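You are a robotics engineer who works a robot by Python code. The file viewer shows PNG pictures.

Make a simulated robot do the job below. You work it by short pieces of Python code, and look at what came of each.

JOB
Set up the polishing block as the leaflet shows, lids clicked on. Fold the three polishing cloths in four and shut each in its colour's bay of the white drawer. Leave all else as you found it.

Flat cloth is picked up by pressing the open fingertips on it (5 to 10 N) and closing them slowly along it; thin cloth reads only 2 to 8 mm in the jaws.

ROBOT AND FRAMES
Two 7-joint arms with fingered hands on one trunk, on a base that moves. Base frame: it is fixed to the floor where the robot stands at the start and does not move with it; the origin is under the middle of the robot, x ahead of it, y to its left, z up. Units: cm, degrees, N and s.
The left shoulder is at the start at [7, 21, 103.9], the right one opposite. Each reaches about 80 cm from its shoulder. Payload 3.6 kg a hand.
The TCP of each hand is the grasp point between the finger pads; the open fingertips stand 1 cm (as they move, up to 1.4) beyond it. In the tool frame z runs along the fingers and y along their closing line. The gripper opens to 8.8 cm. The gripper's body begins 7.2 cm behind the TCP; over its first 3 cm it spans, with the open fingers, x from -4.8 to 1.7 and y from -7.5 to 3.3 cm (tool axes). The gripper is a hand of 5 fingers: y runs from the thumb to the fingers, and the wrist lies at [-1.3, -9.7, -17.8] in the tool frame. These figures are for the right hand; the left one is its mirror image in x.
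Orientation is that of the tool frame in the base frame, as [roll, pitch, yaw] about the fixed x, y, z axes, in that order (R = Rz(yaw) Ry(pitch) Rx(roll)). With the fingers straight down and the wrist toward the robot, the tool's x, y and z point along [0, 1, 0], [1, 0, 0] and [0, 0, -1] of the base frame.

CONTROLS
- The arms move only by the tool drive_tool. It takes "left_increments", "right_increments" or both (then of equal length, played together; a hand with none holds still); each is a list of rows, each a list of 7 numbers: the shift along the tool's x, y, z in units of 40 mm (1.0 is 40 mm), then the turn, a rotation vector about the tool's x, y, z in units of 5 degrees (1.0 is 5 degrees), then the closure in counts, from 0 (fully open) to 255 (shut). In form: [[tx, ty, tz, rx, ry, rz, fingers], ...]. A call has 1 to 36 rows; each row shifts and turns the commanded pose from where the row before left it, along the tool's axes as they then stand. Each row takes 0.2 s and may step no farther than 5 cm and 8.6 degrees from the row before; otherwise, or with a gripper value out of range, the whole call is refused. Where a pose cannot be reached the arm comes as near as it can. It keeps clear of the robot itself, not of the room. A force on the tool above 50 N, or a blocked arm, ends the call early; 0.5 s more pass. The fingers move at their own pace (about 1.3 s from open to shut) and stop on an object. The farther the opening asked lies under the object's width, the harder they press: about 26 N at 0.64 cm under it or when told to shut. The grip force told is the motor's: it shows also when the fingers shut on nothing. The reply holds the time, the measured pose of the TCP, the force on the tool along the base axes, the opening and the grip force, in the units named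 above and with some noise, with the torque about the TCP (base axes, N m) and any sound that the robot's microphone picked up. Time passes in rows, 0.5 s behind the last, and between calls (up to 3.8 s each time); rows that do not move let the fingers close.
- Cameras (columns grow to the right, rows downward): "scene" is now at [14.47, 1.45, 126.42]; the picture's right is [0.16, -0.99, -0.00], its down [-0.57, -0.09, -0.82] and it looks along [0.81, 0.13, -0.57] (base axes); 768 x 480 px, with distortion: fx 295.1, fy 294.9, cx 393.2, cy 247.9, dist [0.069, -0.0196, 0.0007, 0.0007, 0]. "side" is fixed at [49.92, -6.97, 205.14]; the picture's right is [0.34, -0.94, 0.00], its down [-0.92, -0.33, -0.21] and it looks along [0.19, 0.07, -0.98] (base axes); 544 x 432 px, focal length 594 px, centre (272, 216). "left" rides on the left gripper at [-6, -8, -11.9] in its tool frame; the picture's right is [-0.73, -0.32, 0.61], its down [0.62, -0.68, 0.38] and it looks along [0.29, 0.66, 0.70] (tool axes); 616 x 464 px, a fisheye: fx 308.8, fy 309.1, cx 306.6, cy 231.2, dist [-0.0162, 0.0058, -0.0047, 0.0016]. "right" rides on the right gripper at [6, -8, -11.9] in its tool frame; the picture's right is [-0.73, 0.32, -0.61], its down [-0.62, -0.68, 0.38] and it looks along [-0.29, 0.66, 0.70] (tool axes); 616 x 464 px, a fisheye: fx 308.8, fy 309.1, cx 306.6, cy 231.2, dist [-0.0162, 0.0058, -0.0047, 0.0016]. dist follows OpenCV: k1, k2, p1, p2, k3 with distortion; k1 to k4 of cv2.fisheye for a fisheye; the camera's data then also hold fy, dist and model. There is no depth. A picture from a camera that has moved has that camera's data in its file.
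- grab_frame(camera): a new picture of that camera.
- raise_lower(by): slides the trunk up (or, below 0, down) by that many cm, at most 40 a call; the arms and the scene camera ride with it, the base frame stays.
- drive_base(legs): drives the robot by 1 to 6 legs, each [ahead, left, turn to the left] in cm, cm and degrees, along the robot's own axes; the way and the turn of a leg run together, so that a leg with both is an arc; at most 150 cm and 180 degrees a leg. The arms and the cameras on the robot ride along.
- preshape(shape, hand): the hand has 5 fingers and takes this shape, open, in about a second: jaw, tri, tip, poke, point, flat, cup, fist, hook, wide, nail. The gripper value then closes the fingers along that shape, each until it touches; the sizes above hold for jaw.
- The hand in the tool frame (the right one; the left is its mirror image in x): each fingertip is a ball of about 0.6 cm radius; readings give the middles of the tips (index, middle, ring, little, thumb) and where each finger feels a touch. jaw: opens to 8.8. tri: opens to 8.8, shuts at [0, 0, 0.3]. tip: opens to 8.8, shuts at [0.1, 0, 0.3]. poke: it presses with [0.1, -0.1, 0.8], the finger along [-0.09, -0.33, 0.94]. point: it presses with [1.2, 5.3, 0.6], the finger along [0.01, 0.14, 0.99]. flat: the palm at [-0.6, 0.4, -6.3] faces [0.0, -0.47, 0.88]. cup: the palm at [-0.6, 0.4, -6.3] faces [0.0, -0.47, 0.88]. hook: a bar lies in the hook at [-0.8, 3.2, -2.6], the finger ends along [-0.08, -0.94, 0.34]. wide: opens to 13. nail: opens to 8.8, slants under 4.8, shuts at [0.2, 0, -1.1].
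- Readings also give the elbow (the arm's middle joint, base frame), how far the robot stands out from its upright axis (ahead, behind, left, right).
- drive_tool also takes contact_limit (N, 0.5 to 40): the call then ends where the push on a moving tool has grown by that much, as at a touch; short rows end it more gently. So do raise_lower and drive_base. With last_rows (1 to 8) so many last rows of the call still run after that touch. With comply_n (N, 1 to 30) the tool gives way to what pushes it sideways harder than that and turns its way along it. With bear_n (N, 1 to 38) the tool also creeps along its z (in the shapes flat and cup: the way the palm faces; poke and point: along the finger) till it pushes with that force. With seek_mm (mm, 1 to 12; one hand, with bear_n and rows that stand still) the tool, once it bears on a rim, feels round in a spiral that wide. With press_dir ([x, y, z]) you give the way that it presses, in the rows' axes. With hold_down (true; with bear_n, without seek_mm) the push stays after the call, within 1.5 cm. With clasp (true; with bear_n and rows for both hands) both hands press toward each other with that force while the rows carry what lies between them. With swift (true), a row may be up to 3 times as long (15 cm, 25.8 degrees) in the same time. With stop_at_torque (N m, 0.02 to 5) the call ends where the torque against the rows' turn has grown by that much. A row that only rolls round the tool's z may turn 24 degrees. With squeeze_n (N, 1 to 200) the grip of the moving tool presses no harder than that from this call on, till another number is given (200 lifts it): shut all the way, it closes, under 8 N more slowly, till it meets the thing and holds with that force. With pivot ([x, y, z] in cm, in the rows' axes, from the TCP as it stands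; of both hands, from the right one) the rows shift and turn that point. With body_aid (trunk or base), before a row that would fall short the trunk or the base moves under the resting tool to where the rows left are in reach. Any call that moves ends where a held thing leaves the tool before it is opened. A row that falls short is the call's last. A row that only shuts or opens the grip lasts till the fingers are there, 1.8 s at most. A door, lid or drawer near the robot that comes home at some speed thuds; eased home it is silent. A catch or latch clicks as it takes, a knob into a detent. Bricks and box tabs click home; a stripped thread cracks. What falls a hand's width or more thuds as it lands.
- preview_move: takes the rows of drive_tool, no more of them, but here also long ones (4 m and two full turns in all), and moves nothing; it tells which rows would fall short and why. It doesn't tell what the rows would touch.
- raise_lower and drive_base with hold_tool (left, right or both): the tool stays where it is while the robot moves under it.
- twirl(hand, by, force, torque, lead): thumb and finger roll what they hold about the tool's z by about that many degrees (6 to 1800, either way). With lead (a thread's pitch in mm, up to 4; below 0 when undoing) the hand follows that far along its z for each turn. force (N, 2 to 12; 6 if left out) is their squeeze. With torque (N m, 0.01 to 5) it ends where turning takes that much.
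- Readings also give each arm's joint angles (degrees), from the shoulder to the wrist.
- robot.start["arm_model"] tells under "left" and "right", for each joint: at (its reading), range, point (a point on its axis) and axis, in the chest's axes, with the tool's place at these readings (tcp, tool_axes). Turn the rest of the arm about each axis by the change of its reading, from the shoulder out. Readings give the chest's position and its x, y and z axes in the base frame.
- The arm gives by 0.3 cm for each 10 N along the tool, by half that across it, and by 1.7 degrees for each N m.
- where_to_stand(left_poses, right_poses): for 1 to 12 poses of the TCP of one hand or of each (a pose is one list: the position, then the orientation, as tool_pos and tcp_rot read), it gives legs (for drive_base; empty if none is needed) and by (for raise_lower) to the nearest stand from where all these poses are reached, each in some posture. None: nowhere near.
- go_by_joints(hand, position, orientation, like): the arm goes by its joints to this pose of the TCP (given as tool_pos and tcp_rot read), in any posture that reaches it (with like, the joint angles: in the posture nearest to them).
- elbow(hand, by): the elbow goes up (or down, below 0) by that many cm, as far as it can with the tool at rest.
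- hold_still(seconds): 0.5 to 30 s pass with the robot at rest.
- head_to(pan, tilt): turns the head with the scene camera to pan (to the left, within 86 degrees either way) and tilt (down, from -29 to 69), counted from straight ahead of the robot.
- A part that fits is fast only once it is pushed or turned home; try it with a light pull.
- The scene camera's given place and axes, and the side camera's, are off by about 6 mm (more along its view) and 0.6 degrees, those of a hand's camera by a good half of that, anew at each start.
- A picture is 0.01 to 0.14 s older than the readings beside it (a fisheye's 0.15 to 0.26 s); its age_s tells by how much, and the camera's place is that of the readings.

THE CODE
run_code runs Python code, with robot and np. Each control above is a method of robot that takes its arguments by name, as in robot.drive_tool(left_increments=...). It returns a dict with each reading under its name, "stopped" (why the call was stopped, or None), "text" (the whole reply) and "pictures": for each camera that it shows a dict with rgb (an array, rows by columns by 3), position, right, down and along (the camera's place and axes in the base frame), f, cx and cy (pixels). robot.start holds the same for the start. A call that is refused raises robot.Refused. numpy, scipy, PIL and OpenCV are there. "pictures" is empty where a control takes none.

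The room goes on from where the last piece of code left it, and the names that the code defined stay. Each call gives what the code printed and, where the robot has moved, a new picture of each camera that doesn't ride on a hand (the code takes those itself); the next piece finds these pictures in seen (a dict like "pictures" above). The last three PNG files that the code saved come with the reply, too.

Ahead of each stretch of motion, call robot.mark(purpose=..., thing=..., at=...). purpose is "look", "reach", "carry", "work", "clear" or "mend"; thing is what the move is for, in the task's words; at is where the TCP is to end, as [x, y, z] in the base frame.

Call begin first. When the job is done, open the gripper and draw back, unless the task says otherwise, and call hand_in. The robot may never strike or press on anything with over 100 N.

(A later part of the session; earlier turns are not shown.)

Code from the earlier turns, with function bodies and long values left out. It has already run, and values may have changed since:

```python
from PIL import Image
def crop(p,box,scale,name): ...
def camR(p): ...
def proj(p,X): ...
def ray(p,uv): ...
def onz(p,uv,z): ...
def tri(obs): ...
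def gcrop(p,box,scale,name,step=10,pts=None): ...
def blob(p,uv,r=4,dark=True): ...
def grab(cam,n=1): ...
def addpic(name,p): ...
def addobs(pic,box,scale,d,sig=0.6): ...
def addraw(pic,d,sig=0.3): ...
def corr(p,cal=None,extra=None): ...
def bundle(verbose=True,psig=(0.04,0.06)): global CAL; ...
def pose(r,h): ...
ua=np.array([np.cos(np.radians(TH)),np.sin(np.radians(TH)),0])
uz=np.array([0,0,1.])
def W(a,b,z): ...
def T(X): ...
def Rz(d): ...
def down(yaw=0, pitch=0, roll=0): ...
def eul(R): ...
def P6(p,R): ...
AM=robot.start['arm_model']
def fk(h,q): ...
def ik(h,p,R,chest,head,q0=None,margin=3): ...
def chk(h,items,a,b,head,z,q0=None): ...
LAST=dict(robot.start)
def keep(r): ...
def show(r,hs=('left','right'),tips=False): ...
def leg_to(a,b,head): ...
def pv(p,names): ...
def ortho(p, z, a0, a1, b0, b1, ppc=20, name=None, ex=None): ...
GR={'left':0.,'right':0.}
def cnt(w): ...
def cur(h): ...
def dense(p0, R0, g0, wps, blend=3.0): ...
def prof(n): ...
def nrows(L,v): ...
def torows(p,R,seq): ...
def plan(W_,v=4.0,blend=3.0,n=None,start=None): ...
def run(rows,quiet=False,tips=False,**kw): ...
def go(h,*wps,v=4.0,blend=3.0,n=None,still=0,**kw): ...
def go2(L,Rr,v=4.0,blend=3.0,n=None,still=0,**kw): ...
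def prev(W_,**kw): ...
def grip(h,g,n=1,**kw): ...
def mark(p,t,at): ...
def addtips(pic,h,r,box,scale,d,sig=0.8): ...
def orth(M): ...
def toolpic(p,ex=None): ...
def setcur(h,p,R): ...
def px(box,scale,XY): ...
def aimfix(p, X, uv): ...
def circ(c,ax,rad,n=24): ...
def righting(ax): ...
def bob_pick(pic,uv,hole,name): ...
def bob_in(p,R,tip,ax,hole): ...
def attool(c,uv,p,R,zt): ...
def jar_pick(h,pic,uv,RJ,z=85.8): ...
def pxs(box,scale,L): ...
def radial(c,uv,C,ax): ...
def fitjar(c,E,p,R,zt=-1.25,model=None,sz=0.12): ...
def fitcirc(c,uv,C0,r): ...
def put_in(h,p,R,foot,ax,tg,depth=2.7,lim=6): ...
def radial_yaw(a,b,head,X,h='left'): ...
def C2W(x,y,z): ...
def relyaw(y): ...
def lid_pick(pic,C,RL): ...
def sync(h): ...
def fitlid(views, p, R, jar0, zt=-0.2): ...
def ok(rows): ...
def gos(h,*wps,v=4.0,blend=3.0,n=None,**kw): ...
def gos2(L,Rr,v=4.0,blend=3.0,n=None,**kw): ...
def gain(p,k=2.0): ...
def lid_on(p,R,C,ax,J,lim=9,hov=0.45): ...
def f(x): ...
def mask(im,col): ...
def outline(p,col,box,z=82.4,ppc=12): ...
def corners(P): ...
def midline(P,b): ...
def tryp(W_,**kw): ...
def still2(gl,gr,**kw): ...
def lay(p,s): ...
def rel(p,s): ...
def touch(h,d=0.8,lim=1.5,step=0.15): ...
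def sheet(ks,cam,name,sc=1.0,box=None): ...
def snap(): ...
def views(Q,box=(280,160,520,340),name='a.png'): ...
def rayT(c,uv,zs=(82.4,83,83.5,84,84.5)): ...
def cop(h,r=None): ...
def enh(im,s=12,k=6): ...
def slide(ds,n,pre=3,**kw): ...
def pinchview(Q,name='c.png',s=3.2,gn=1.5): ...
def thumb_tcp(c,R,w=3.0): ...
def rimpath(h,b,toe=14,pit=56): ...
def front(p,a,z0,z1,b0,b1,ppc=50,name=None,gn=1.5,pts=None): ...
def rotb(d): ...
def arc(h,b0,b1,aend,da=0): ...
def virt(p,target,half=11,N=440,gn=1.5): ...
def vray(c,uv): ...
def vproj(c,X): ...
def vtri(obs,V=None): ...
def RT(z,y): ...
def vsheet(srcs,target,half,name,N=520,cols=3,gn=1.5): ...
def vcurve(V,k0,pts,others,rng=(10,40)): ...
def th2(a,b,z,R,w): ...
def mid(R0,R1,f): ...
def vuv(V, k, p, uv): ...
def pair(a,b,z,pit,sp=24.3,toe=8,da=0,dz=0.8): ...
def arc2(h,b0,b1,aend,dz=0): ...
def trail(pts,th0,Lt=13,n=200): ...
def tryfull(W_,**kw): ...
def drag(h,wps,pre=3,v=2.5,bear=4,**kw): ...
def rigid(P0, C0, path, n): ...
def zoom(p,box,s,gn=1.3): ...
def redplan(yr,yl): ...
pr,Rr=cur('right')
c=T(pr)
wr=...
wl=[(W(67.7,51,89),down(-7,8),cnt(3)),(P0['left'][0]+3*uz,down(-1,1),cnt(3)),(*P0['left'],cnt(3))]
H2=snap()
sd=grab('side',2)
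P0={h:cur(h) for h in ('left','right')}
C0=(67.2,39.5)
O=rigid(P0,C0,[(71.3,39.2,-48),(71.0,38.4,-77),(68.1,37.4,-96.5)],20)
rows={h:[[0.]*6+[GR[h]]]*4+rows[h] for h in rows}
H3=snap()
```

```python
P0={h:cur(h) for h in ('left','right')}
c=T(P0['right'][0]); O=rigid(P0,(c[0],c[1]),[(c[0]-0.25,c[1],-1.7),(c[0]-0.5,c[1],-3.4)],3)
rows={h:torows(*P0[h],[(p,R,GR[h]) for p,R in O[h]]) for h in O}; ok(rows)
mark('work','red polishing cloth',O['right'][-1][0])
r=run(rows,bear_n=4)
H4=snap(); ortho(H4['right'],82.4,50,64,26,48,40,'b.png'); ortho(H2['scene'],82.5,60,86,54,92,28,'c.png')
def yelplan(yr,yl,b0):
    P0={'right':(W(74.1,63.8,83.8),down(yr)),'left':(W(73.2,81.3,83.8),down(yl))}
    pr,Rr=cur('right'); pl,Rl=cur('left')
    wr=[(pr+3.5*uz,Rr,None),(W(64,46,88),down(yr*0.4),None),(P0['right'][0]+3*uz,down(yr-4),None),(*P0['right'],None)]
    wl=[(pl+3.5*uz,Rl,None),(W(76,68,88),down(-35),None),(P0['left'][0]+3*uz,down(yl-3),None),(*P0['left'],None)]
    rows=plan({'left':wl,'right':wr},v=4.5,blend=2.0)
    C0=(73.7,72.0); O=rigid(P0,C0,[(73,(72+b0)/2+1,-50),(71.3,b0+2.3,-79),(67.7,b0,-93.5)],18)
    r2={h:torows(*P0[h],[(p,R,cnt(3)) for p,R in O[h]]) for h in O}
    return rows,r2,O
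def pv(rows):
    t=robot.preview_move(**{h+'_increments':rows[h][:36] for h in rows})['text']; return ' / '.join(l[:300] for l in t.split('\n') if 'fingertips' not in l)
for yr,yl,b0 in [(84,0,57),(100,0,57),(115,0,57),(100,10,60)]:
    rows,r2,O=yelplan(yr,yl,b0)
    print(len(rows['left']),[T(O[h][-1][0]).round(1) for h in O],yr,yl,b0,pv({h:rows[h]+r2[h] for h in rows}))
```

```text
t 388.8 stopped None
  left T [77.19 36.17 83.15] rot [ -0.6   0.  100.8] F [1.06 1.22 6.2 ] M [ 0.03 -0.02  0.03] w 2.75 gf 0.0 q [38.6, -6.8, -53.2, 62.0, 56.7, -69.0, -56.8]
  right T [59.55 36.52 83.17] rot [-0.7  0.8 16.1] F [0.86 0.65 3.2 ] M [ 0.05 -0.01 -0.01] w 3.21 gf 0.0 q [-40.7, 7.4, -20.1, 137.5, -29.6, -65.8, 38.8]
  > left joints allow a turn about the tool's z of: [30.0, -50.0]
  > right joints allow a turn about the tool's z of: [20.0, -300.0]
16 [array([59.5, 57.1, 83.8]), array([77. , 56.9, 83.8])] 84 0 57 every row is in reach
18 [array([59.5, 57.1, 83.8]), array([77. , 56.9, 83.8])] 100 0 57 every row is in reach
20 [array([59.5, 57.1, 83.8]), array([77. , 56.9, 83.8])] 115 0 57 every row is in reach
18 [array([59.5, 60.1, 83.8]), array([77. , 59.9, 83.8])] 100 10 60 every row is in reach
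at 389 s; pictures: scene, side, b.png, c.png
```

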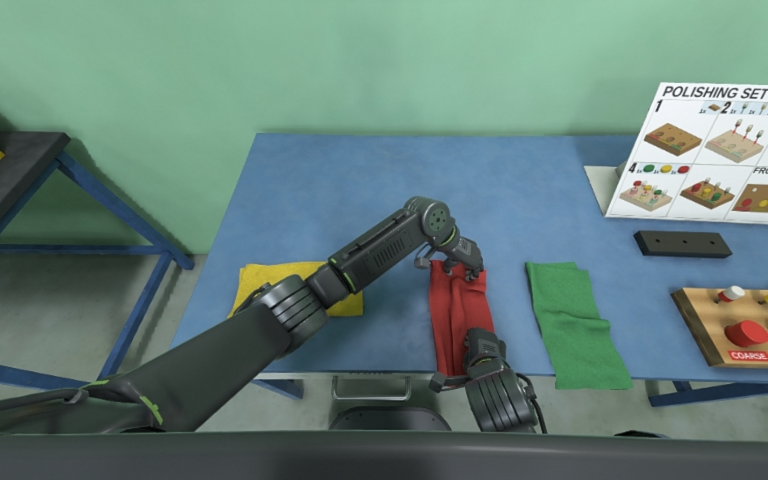

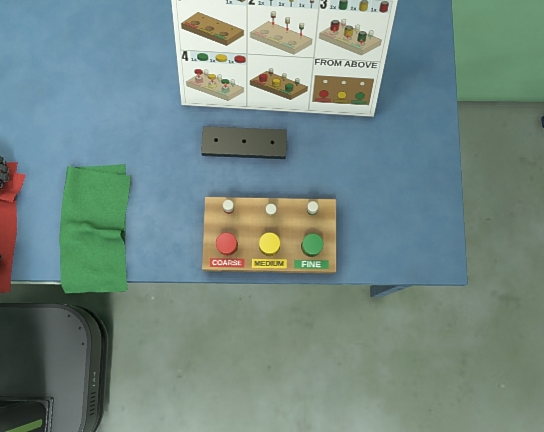

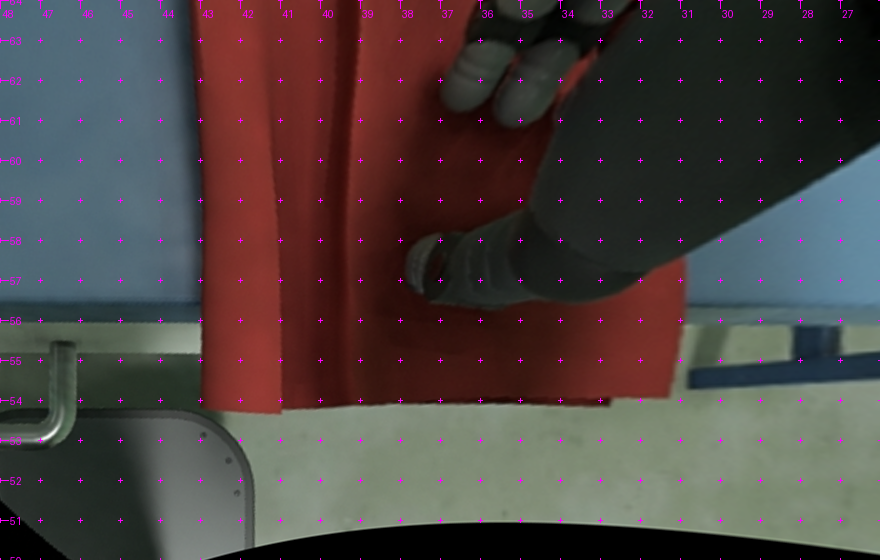

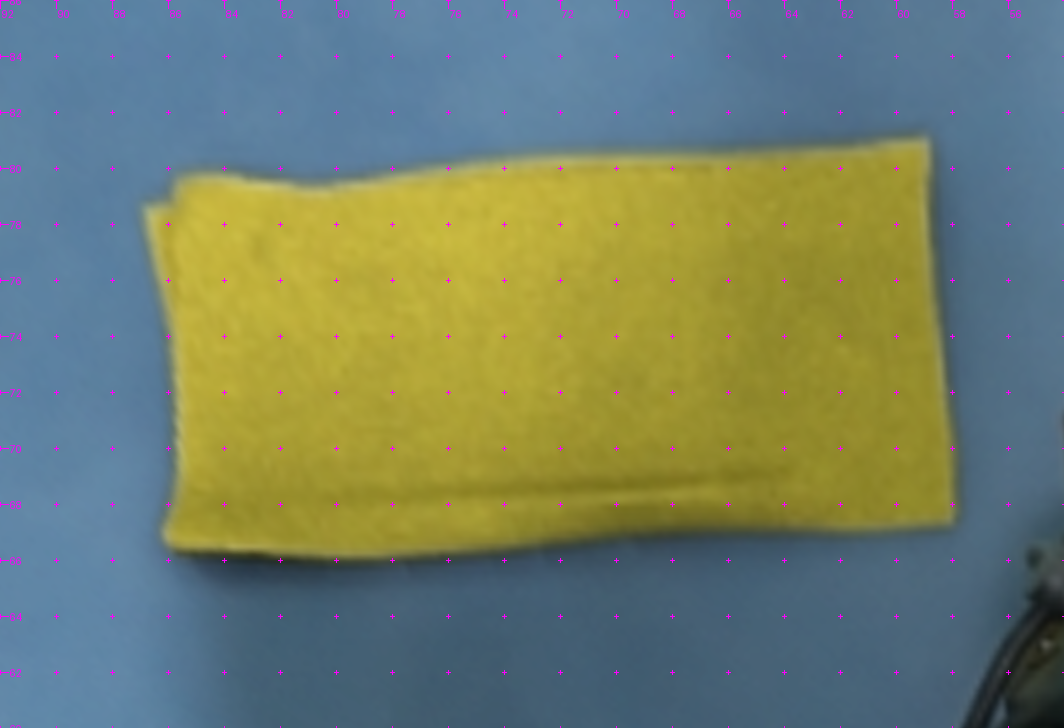

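```python
yr,yl=88,0
P0={'right':(W(73.9,63.9,83.9),down(yr)),'left':(W(73.0,81.3,83.9),down(yl))}
pr,Rr=cur('right'); pl,Rl=cur('left')
wr=[(pr+4*uz,Rr,None),(W(64,46,88),down(yr*0.4),None),(P0['right'][0]+3*uz,down(yr-4),None),(*P0['right'],None)]
wl=[(pl+4*uz,Rl,None),(W(76,68,88),down(-35),None),(P0['left'][0]+3*uz,down(yl-3),None),(*P0['left'],None)]
mark('reach','yellow polishing cloth',P0['right'][0])
r=gos2(wl,wr,v=4.5,blend=2.0)
H5=snap(); views(H5,(180,200,500,400),'a.png'); ortho(H5['scene'],82.5,50,88,25,92,16,'c.png'); ortho(H5['right'],82.5,62,84,52,76,36,'b.png')
```

```text
Traceback (most recent call last):
  File "code165", line 8, in <module>
    r=gos2(wl,wr,v=4.5,blend=2.0)
  File "code48", line 8, in gos2
    rows=plan({'left':L,'right':Rr},v,blend,n); ok(rows); return run(rows,**kw)
                                                ~~^^^^^^
  File "code48", line 4, in ok
    if not t.startswith('every row is in reach'): raise RuntimeError(t)
                                                  ^^^^^^^^^^^^^^^^^^^^^
RuntimeError: right hand would fall short: row 3 (row 3: joint 4 at its end (1 is at the shoulder); short by 0.5 cm and 2.0 degrees; the last pose is in reach with the trunk moved by 10.0 cm; with body_aid the robot looks for a place from which the rows are in reach)
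left fingertips at the last pose, as now bent (base frame): [[44.5, 101.0, 83.5], [44.0, 102.2, 83.5], [43.7, 103.6, 83.9], [43.4, 104.9, 85.0], [40.3, 100.0, 83.6]]
right fingertips at the last pose, as now bent (base frame): [[47.7, 86.3, 83.3], [49.1, 86.7, 83.3], [50.4, 87.1, 83.5], [51.5, 87.7, 84.6], [49.5, 82.3, 83.4]]
at 389 s; pictures: scene, side
```

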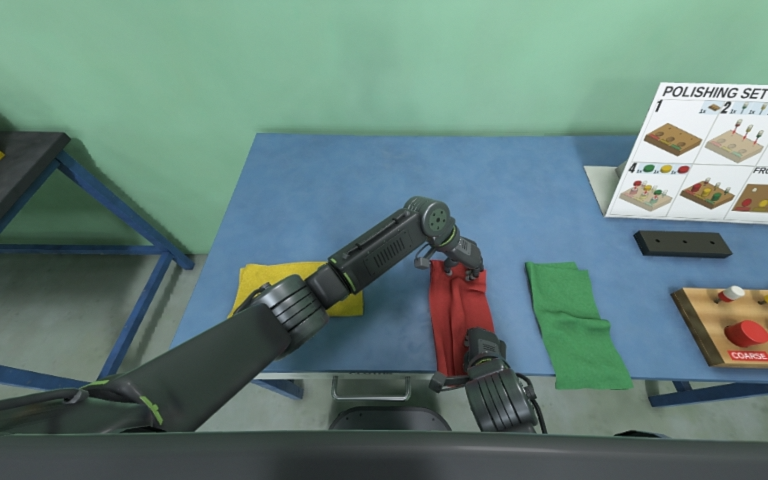

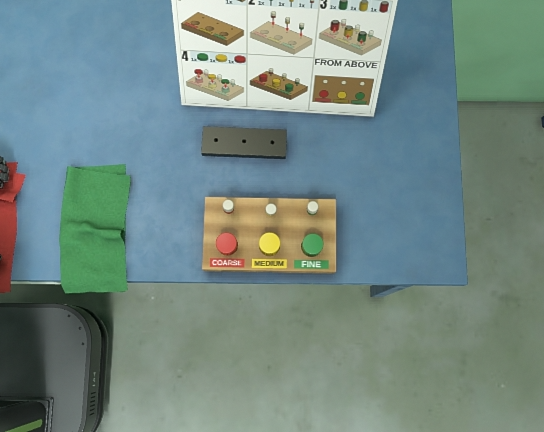

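```python
wr=[(pr+3.3*uz+0.6*ua,Rr,None),(W(66,46,87.5),down(yr*0.35),None),(P0['right'][0]+3*uz,down(yr-4),None),(*P0['right'],None)]
mark('reach','yellow polishing cloth',P0['right'][0])
r=gos2(wl,wr,v=4.5,blend=1.5)
H5=snap(); views(H5,(180,200,500,400),'a.png'); ortho(H5['scene'],82.5,50,88,25,92,16,'c.png'); ortho(H5['right'],82.5,62,84,52,76,36,'b.png')
```

```text
t 393.5 stopped None
  left T [73.13 81.48 84.05] rot [ 0.3  0.2 -0. ] F [ 0.06 -0.13  0.3 ] M [-0.01  0.    0.  ] w 2.91 gf 0.1 q [-8.5, 60.4, -24.4, 121.3, 19.0, -54.1, 50.5]
  right T [73.84 63.76 83.36] rot [  0.2  -0.3 -87.9] F [1.3  0.08 0.5 ] M [0. 0. 0.] w 2.96 gf 0.0 q [36.7, 8.2, -64.7, 85.2, 53.3, -61.9, -29.5]
  > left joints allow a turn about the tool's z of: [230.0, -30.0]
  > right joints allow a turn about the tool's z of: [70.0, -70.0]
at 394 s; pictures: scene, side, a.png, c.png, b.png
```

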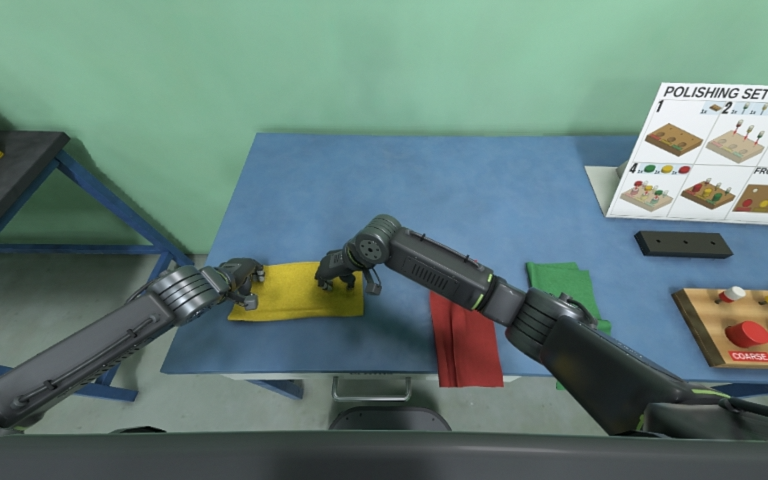

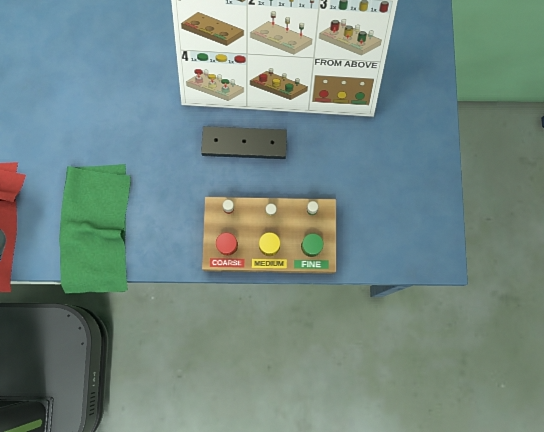

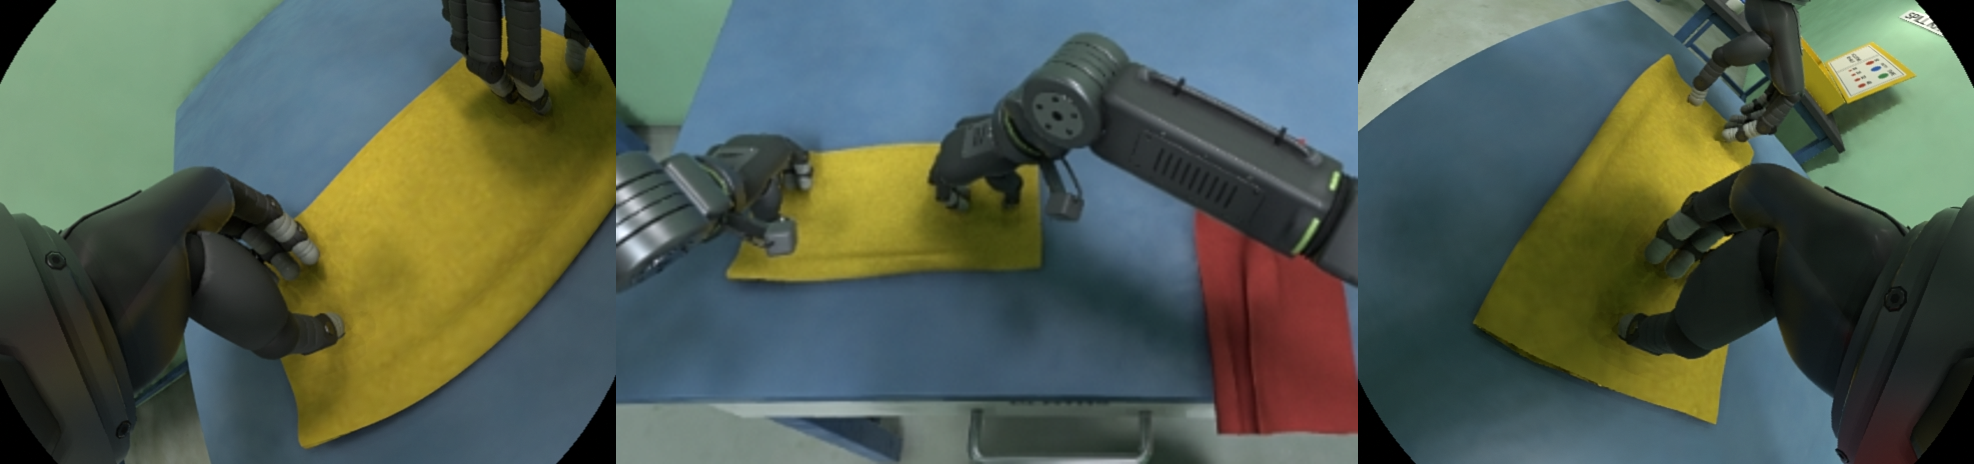

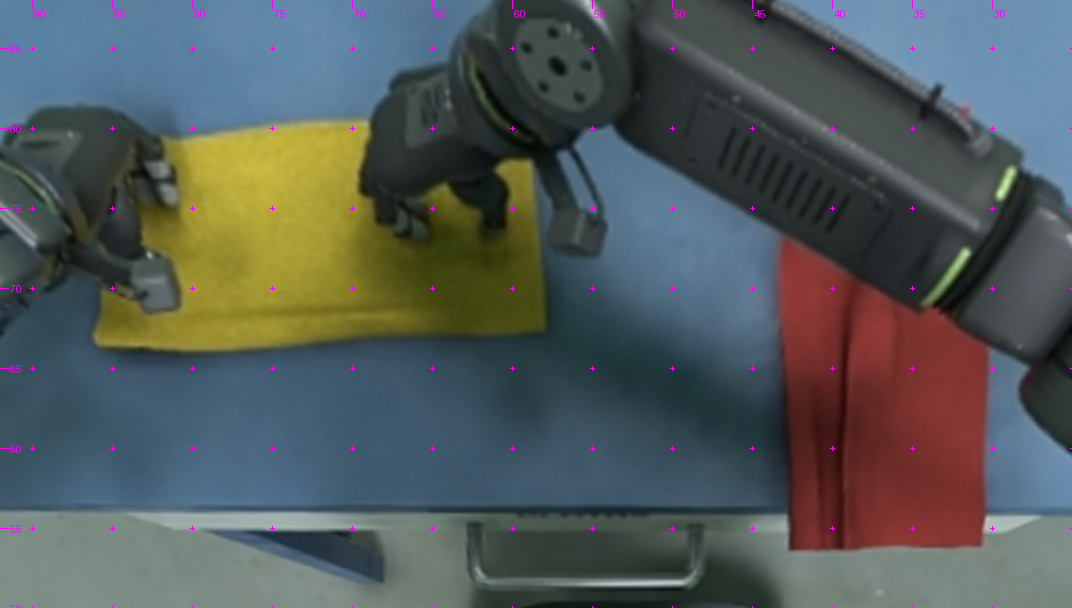

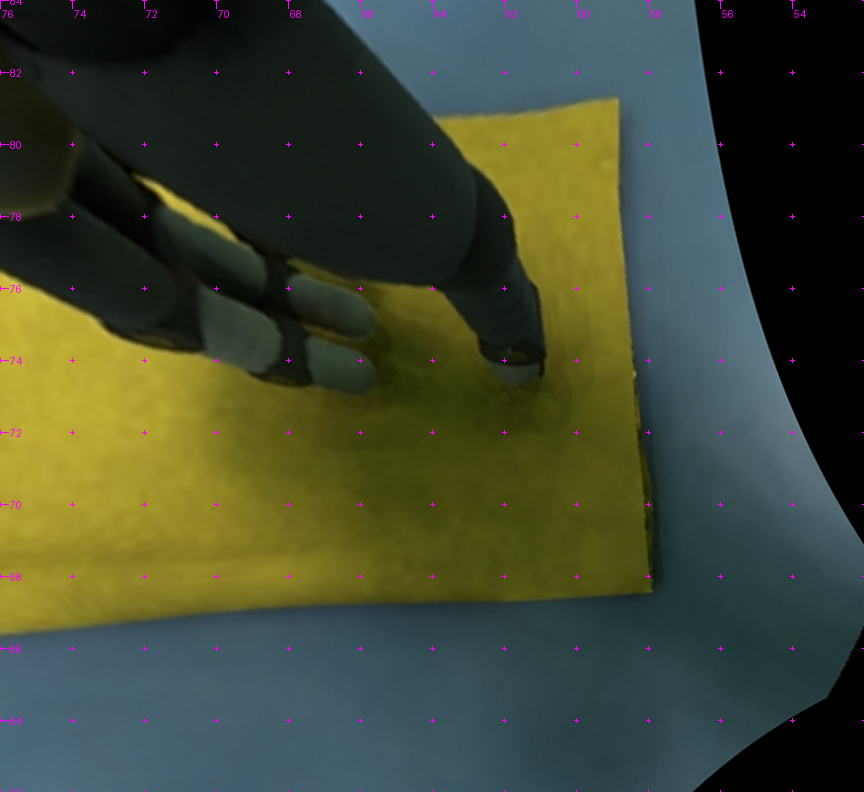

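```python
P0={h:cur(h) for h in ('left','right')}
C0=(73.7,72.0); b0=56.5
O=rigid(P0,C0,[(73,(72+b0)/2+1,-50),(71.3,b0+2.3,-79),(67.5,b0,-94.5)],21)
print([T(O[h][-1][0]).round(1) for h in O])
rows={h:torows(*P0[h],[(p,R,GR[h]) for p,R in O[h]]) for h in O}; ok(rows)
rows={h:[[0.]*6+[GR[h]]]*4+rows[h] for h in rows}
mark('work','yellow polishing cloth',O['right'][-1][0])
r=run(rows,bear_n=4)
H6=snap(); views(H6,(250,200,570,400),'a.png')
ortho(H6['right'],82.4,50,66,44,70,40,'b.png'); ortho(H6['scene'],82.5,50,88,25,75,20,'c.png')
```

```text
[array([77. , 56.3, 84. ]), array([59.3, 57. , 83.4])]
t 399.1 stopped None
  left T [77.24 56.22 83.13] rot [-0.2  0.3 94.9] F [0.64 0.94 3.  ] M [-0.08 -0.01  0.03] w 2.97 gf 0.0 q [38.9, 30.5, -61.5, 89.7, 76.4, -62.5, -53.7]
  right T [59.21 56.88 83.15] rot [0.5 0.1 6.6] F [1.21 0.43 6.  ] M [0.04 0.08 0.  ] w 2.83 gf 0.2 q [-21.0, -3.5, -54.4, 115.9, -48.4, -82.1, 51.4]
  > left joints allow a turn about the tool's z of: [130.0, -90.0]
  > right joints allow a turn about the tool's z of: [0.0, -260.0]
at 399 s; pictures: scene, side, a.png, b.png, c.png
```

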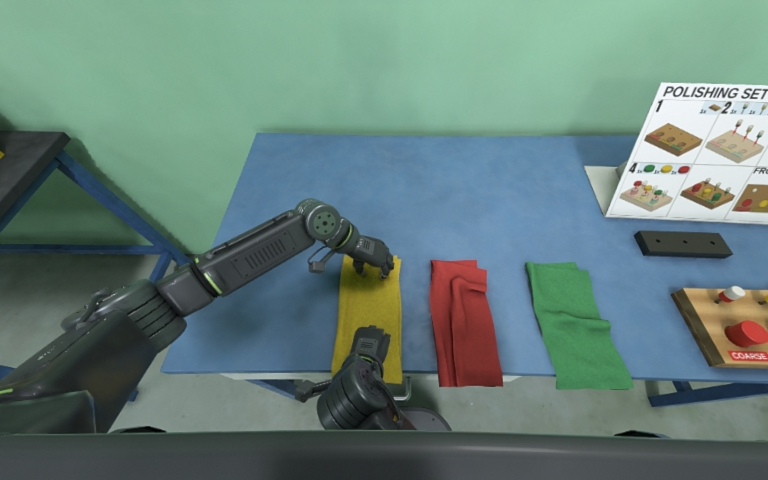

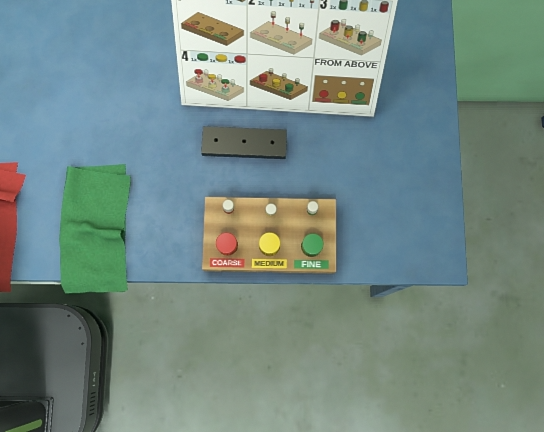

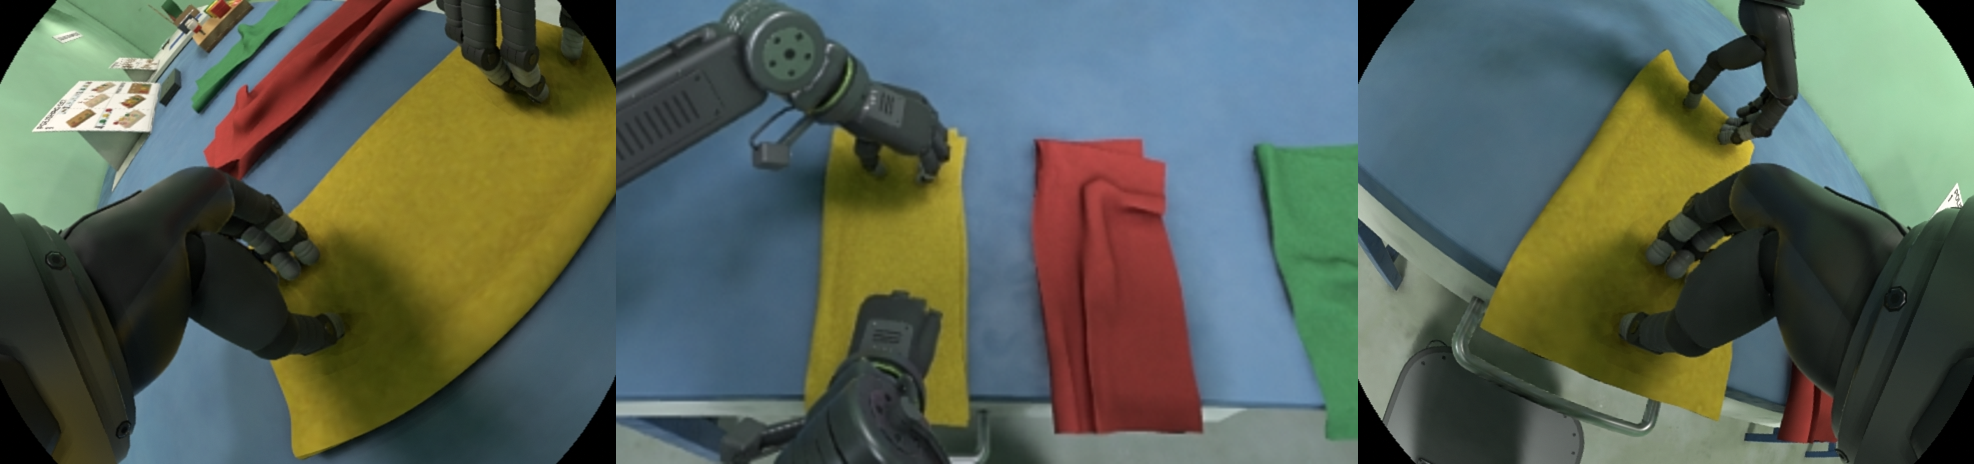

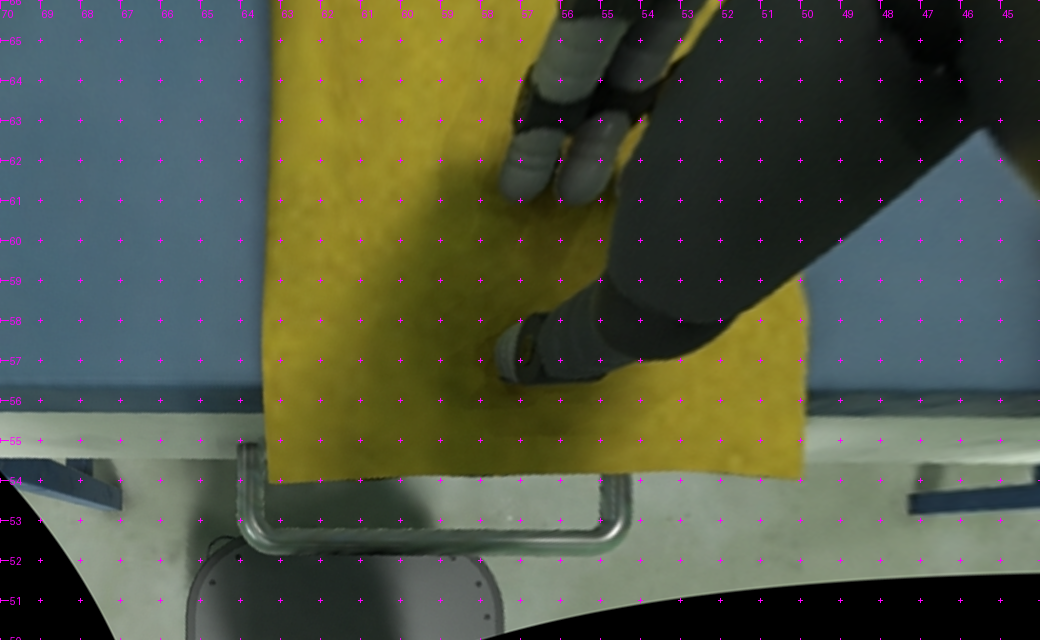

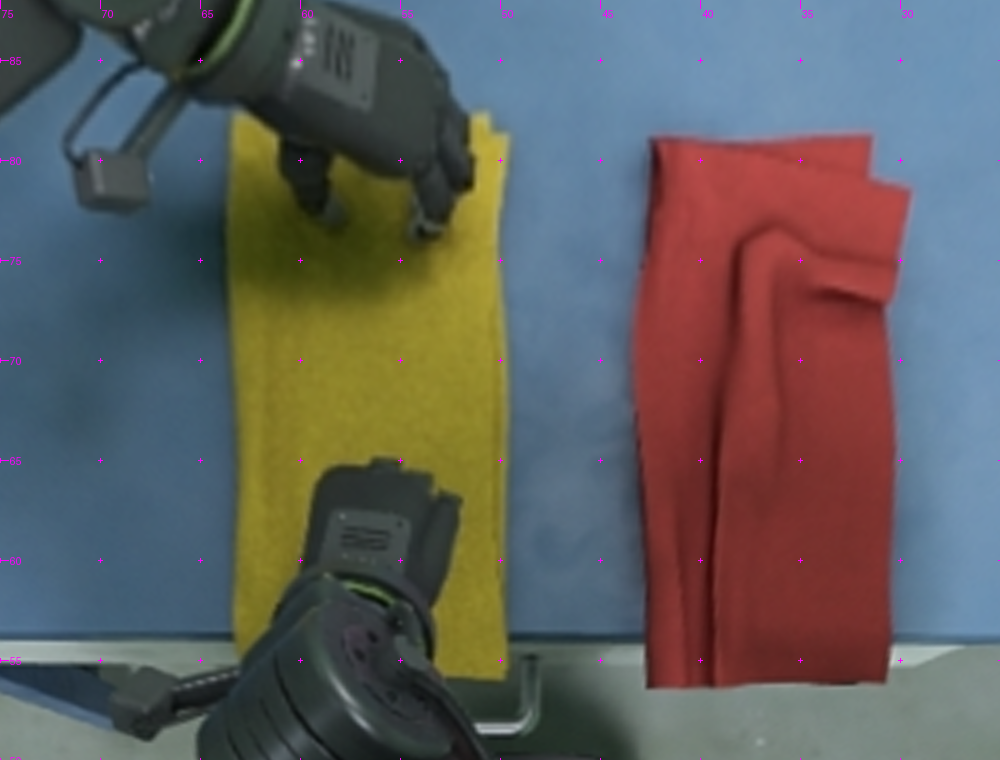

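```python
ims=[]
for p in (H4['right'],H6['right'],H2['left'],H5['scene']):
    print(T(corr(p)['position']).round(1))
    ortho(p,73.1,49,60,44,68,40,'t.png'); ims.append(np.array(Image.open('t.png')))
Image.fromarray(np.vstack([np.hstack(ims[:2]),np.hstack(ims[2:])])).save('a.png')
best=[]
for k in sorted([k for k in globals() if len(k)<=3 and k[0] in 'YGQ' and k[1:].isdigit()]):
    Q=globals()[k]
    if not isinstance(Q,dict): continue
    for c in ('left','right'):
        if c in Q and isinstance(Q[c],dict):
            p=Q[c]; P=T(p['position']); uv=proj(p,W(53,56,73))[0]
            if 0<uv[0]<616 and 0<uv[1]<464 and P[0]<47 and P[2]<95: print(k,c,P.round(0),uv.round(0))
print(LAST['text'])
```

```text
[53.5 44.2 94.9]
[52.2 63.5 95.1]
[58.2 42.9 96.1]
[ 45.5  51.9 144. ]
time: 399.1
left_tool_pos: [54.59, 78.4, 83.13]
left_tcp_rot: [-179.9, -0.3, 14.2]
left_ft_force: [0.3, 1.1, 3.0]
left_ft_torque: [-0.07, -0.04, 0.03]
left_grip_width: 2.97
left_grip_force: 0.0
left_shape: jaw
left_fingertips: [[-0.47, 2.12, 0.41], [0.92, 2.1, 0.45], [2.25, 2.21, 0.02], [3.6, 2.35, -1.07], [-0.05, -2.19, 0.26]]
left_joint angles: [38.9, 30.5, -61.5, 89.7, 76.4, -62.5, -53.7]
left_elbow: [27.14, 100.64, 104.32]
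right_tool_pos: [37.34, 73.12, 83.15]
right_tcp_rot: [-179.5, -0.1, 102.5]
right_ft_force: [1.0, 0.8, 6.0]
right_ft_torque: [0.01, 0.09, 0.0]
right_grip_width: 2.83
right_grip_force: 0.2
right_shape: jaw
right_fingertips: [[0.49, 2.05, 0.29], [-0.93, 2.2, 0.28], [-2.3, 2.1, 0.07], [-3.46, 2.34, -1.06], [0.06, -2.2, 0.34]]
right_joint angles: [-21.0, -3.5, -54.4, 115.9, -48.4, -82.1, 51.4]
right_elbow: [17.19, 42.9, 96.06]
left joints allow a turn about the tool's z of: [130.0, -90.0]
right joints allow a turn about the tool's z of: [0.0, -260.0]
trunk travel left (down, up): [-78.8, 15.2]
robot x, y, heading: [13.83, 59.87, 18.7]
stands out: [51.5, 26.7, 42.2, 27.1]
chest position: [14.14, 59.81, 125.25]
chest axes: [[0.9452, 0.3264, -0.0011], [-0.3264, 0.9452, -0.0008], [0.0008, 0.0011, 1.0]]
head pan, tilt: [0.1, 58.0]
at 399 s; pictures: t.png, a.png
```

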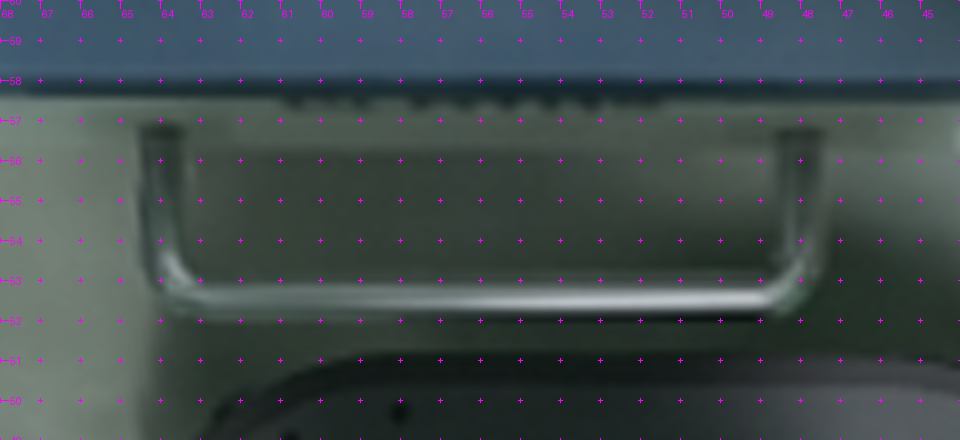

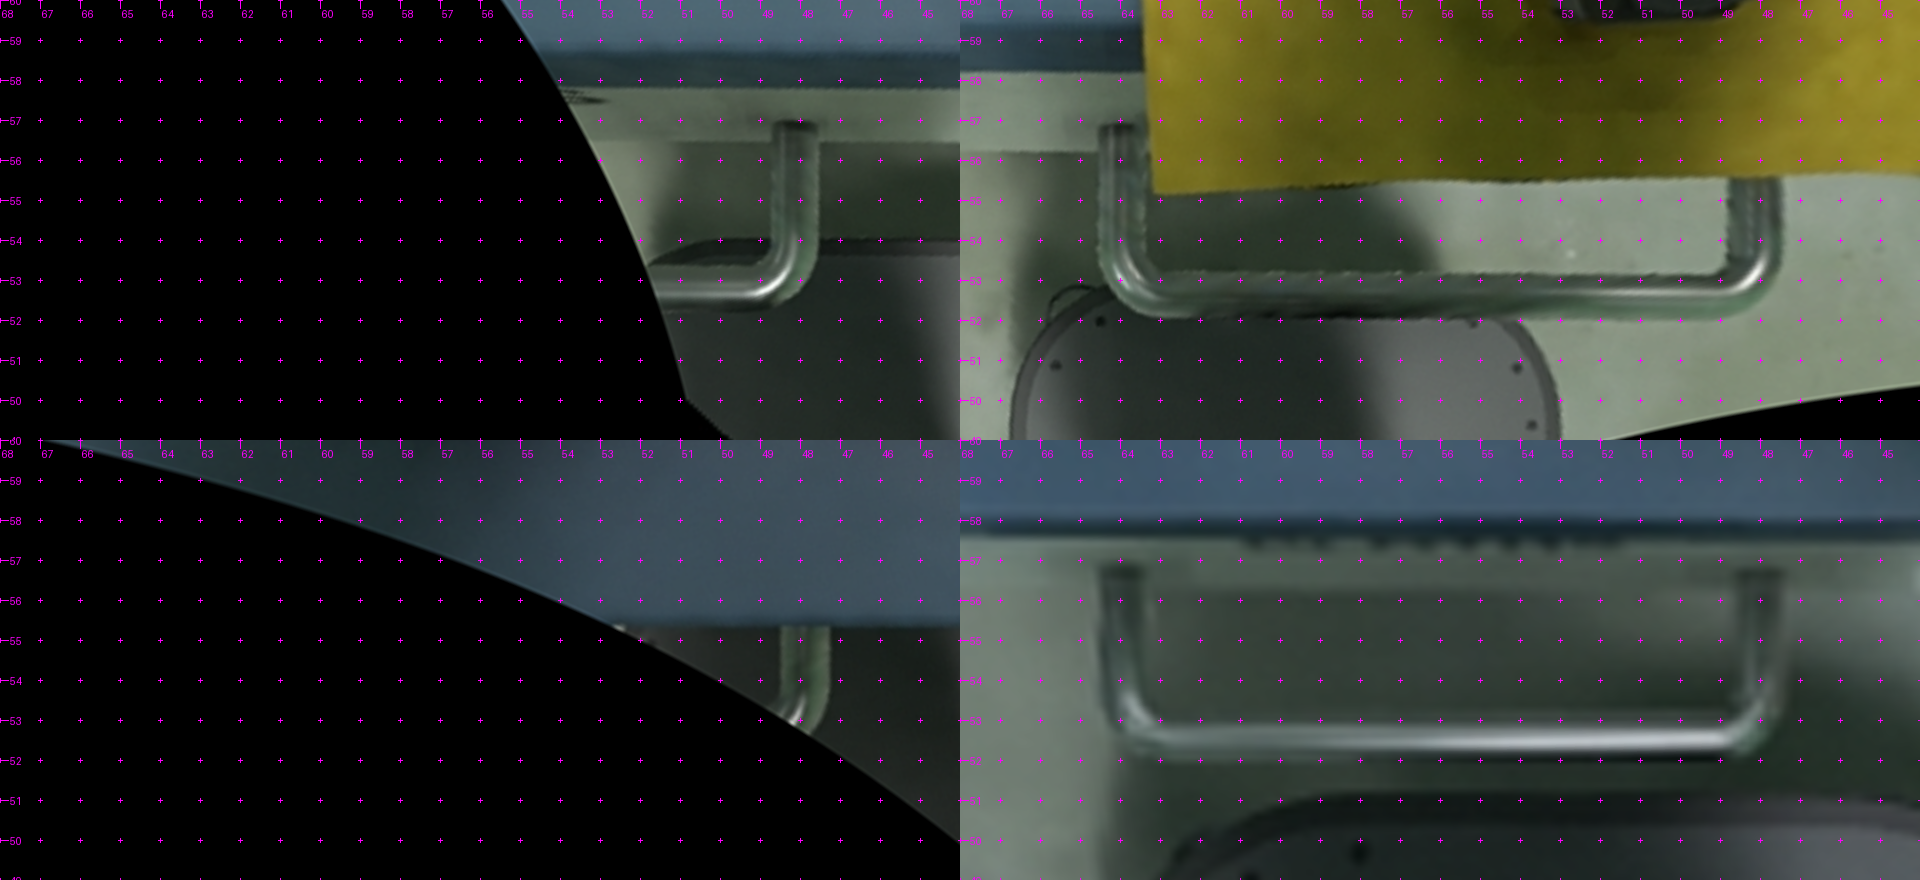

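```python
for ba,bb,cz in [(-2,35,118),(2,35,116),(-2,37,114),(4,37,120)]:
  for pit,yw in [(60,0),(50,0),(70,0)]:
    it=[(f'a{a}',W(a,55,73),down(yw,pit)) for a in (53,40,30,23)]
    print(ba,bb,cz,pit,chk('left',it,ba,bb,0,cz,[0,10,0,70,0,0,0]))
print(AM['left']['range'])
Image.fromarray(np.hstack([H2['right']['rgb'],H5['left']['rgb']])).save('a.png')
p=corr(H2['right'])
for uv in [(60,175),(85,20),(10,190),(75,125)]:
    o=np.array(p['position']); d=ray(p,uv)[0]; print(uv,[T(o+d*(z-o[2])/d[2]).round(0) for z in (75,50,30)])
```

```text
-2 35 118 60 a53:e0.0 m27(j2) elz87 | a40:e0.0 m28(j2) elz89 | a30:e0.0 m27(j1) elz93 | a23:e0.0 m18(j1) elz96
-2 35 118 50 a53:e0.0 m24(j2) elz87 | a40:e0.0 m25(j2) elz89 | a30:e0.0 m23(j1) elz94 | a23:e0.0 m13(j1) elz97
-2 35 118 70 a53:e0.0 m27(j2) elz88 | a40:e0.0 m30(j2) elz88 | a30:e0.0 m22(j6) elz91 | a23:e0.0 m14(j6) elz94
2 35 116 60 a53:e0.0 m26(j2) elz85 | a40:e0.0 m29(j2) elz89 | a30:e0.0 m19(j1) elz93 | a23:e0.0 m10(j1) elz97
2 35 116 50 a53:e0.0 m24(j2) elz85 | a40:e0.0 m25(j2) elz89 | a30:e0.0 m15(j1) elz95 | a23:e0.0 m5(j1) elz99
2 35 116 70 a53:e0.0 m28(j2) elz85 | a40:e0.0 m31(j2) elz88 | a30:e0.0 m21(j6) elz92 | a23:e0.0 m11(j6) elz94
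-2 37 114 60 a53:e0.0 m23(j2) elz83 | a40:e0.0 m25(j2) elz85 | a30:e0.0 m22(j1) elz90 | a23:e0.0 m13(j1) elz93
-2 37 114 50 a53:e0.0 m20(j2) elz83 | a40:e0.0 m21(j2) elz86 | a30:e0.0 m19(j1) elz91 | a23:e0.0 m8(j1) elz95
-2 37 114 70 a53:e0.0 m25(j2) elz83 | a40:e0.0 m28(j2) elz85 | a30:e0.0 m27(j1) elz88 | a23:e0.0 m18(j1) elz92
4 37 120 60 a53:e0.0 m25(j2) elz89 | a40:e0.0 m28(j2) elz92 | a30:e0.0 m22(j1) elz96 | a23:e0.0 m15(j1) elz99
4 37 120 50 a53:e0.0 m22(j2) elz89 | a40:e0.0 m24(j2) elz93 | a30:e0.0 m17(j1) elz98 | a23:e0.0 m9(j1) elz101
4 37 120 70 a53:e0.0 m26(j2) elz89 | a40:e0.0 m22(j6) elz91 | a30:e0.0 m12(j6) elz94 | a23:e0.0 m3(j6) elz96
[[-66.0, 170.0], [-23.0, 147.0], [-147.0, 147.0], [2.0, 144.0], [-164.0, 164.0], [-81.0, 81.0], [-172.0, 172.0]]
(60, 175) [array([53., 33., 75.]), array([41., 45., 50.]), array([32., 54., 30.])]
(85, 20) [array([39., 49., 75.]), array([10., 80., 50.]), array([-13., 105.,  30.])]
(10, 190) [array([50., 30., 75.]), array([36., 37., 50.]), array([24., 43., 30.])]
(75, 125) [array([51., 38., 75.]), array([36., 54., 50.]), array([24., 67., 30.])]
at 399 s; pictures: a.png
```

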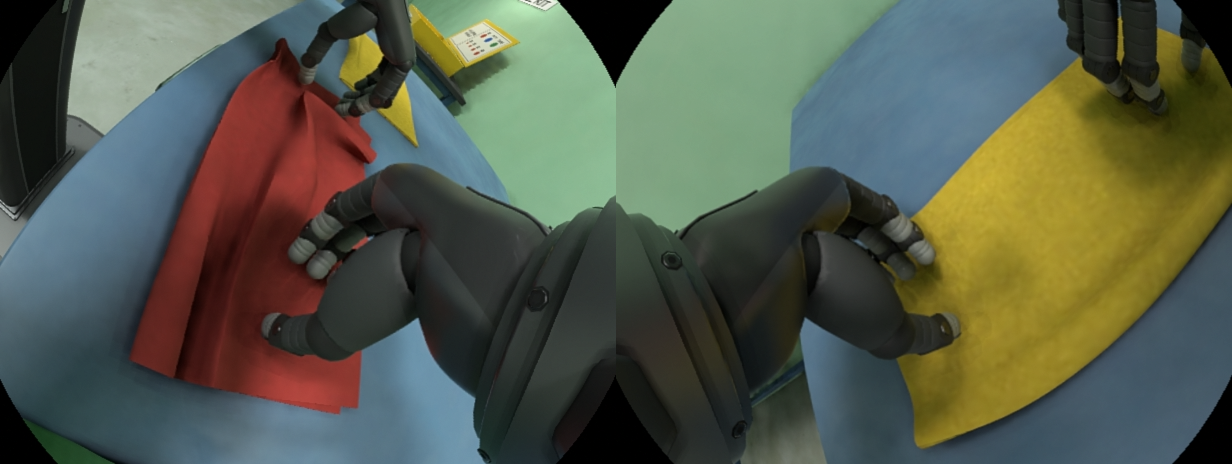

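```python
pr,Rr=cur('right'); pl,Rl=cur('left')
wr=[(pr+2.6*uz+0.6*ua,Rr,None),(W(64,52,91),down(2,22),None),(W(70,36,102),down(10,55),cnt(5))]
wl=[(pl+3.0*uz,Rl,None),(W(77.5,63,90),down(-55,22),None),(W(77.5,72,92),down(-4,58),cnt(5))]
print(tryfull({'left':wl,'right':wr},v=4.5,blend=2))
print(leg_to(0,35,0))
```

```text
(17, "right hand would fall short: row 2 (row 2: the arm would meet the robot's body; short by 1.1 cm and 0.0 degrees; the last pose is in reach with the trunk moved by 5.0 cm; with body_aid the robot looks for a place from which the rows are in reach)")
[-32.59953534217626, -17.162600624794955, 0.40000000000000213]
at 399 s; pictures: scene, side
```

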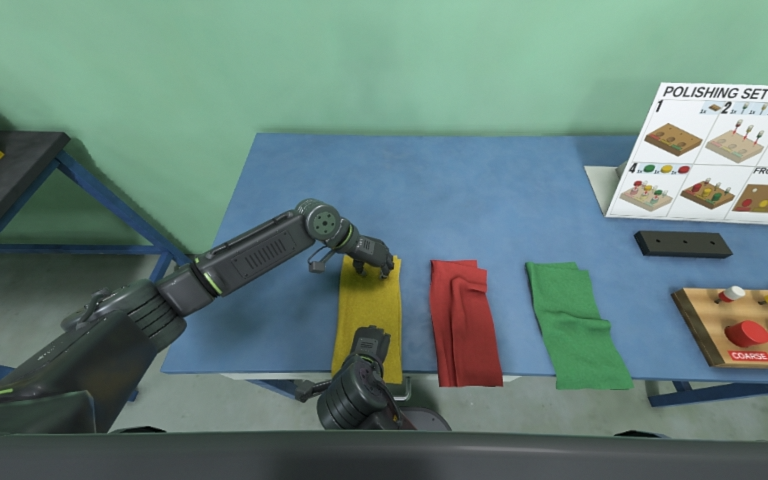

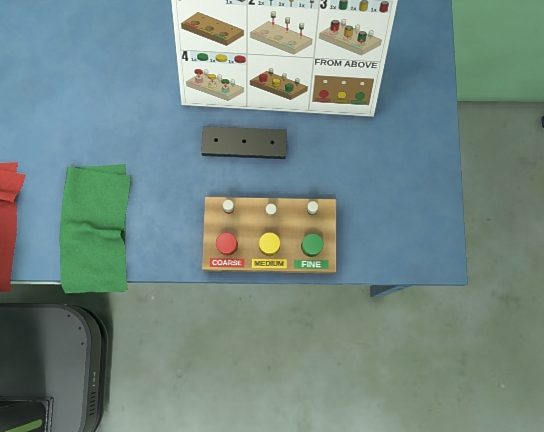

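```python
for d1,p1,y1 in [((0.4,0,2.0),5,4),((0.6,-0.3,2.2),6,6),((0.3,0,1.8),3,6),((0.8,-0.5,2.0),8,8)]:
    wr=[(pr+W(*d1),Rz(y1)@rotb(-p1)@Rr,None),(W(64,52,90),down(8,25),None),(W(70,36,102),down(10,55),cnt(5))]
    print(d1,p1,y1,tryfull({'left':wl,'right':wr},v=4.5,blend=1.5))
```

```text
(0.4, 0, 2.0) 5 4 (17, 'right hand would fall short: row 14, 15 (row 14: joint 4 at its end (1 is at the shoulder); short by 1.8 cm and 2.0 degrees; the last pose is in reach with the trunk moved by 5.0 cm; with body_aid the robot looks for a place from which the rows are in reach)')
(0.6, -0.3, 2.2) 6 6 (17, 'right hand would fall short: row 14, 15 (row 14: joint 4 at its end (1 is at the shoulder); short by 1.8 cm and 2.0 degrees; the last pose is in reach with the trunk moved by 5.0 cm; with body_aid the robot looks for a place from which the rows are in reach)')
(0.3, 0, 1.8) 3 6 (17, 'right hand would fall short: row 14, 15 (row 14: joint 4 at its end (1 is at the shoulder); short by 1.0 cm and 1.0 degrees; the last pose is in reach with the trunk moved by 5.0 cm; with body_aid the robot looks for a place from which the rows are in reach)')
(0.8, -0.5, 2.0) 8 8 (17, 'right hand would fall short: row 14, 15 (row 14: joint 4 at its end (1 is at the shoulder); short by 1.8 cm and 2.0 degrees; the last pose is in reach with the trunk moved by 5.0 cm; with body_aid the robot looks for a place from which the rows are in reach)')
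at 399 s; pictures: scene, side
```

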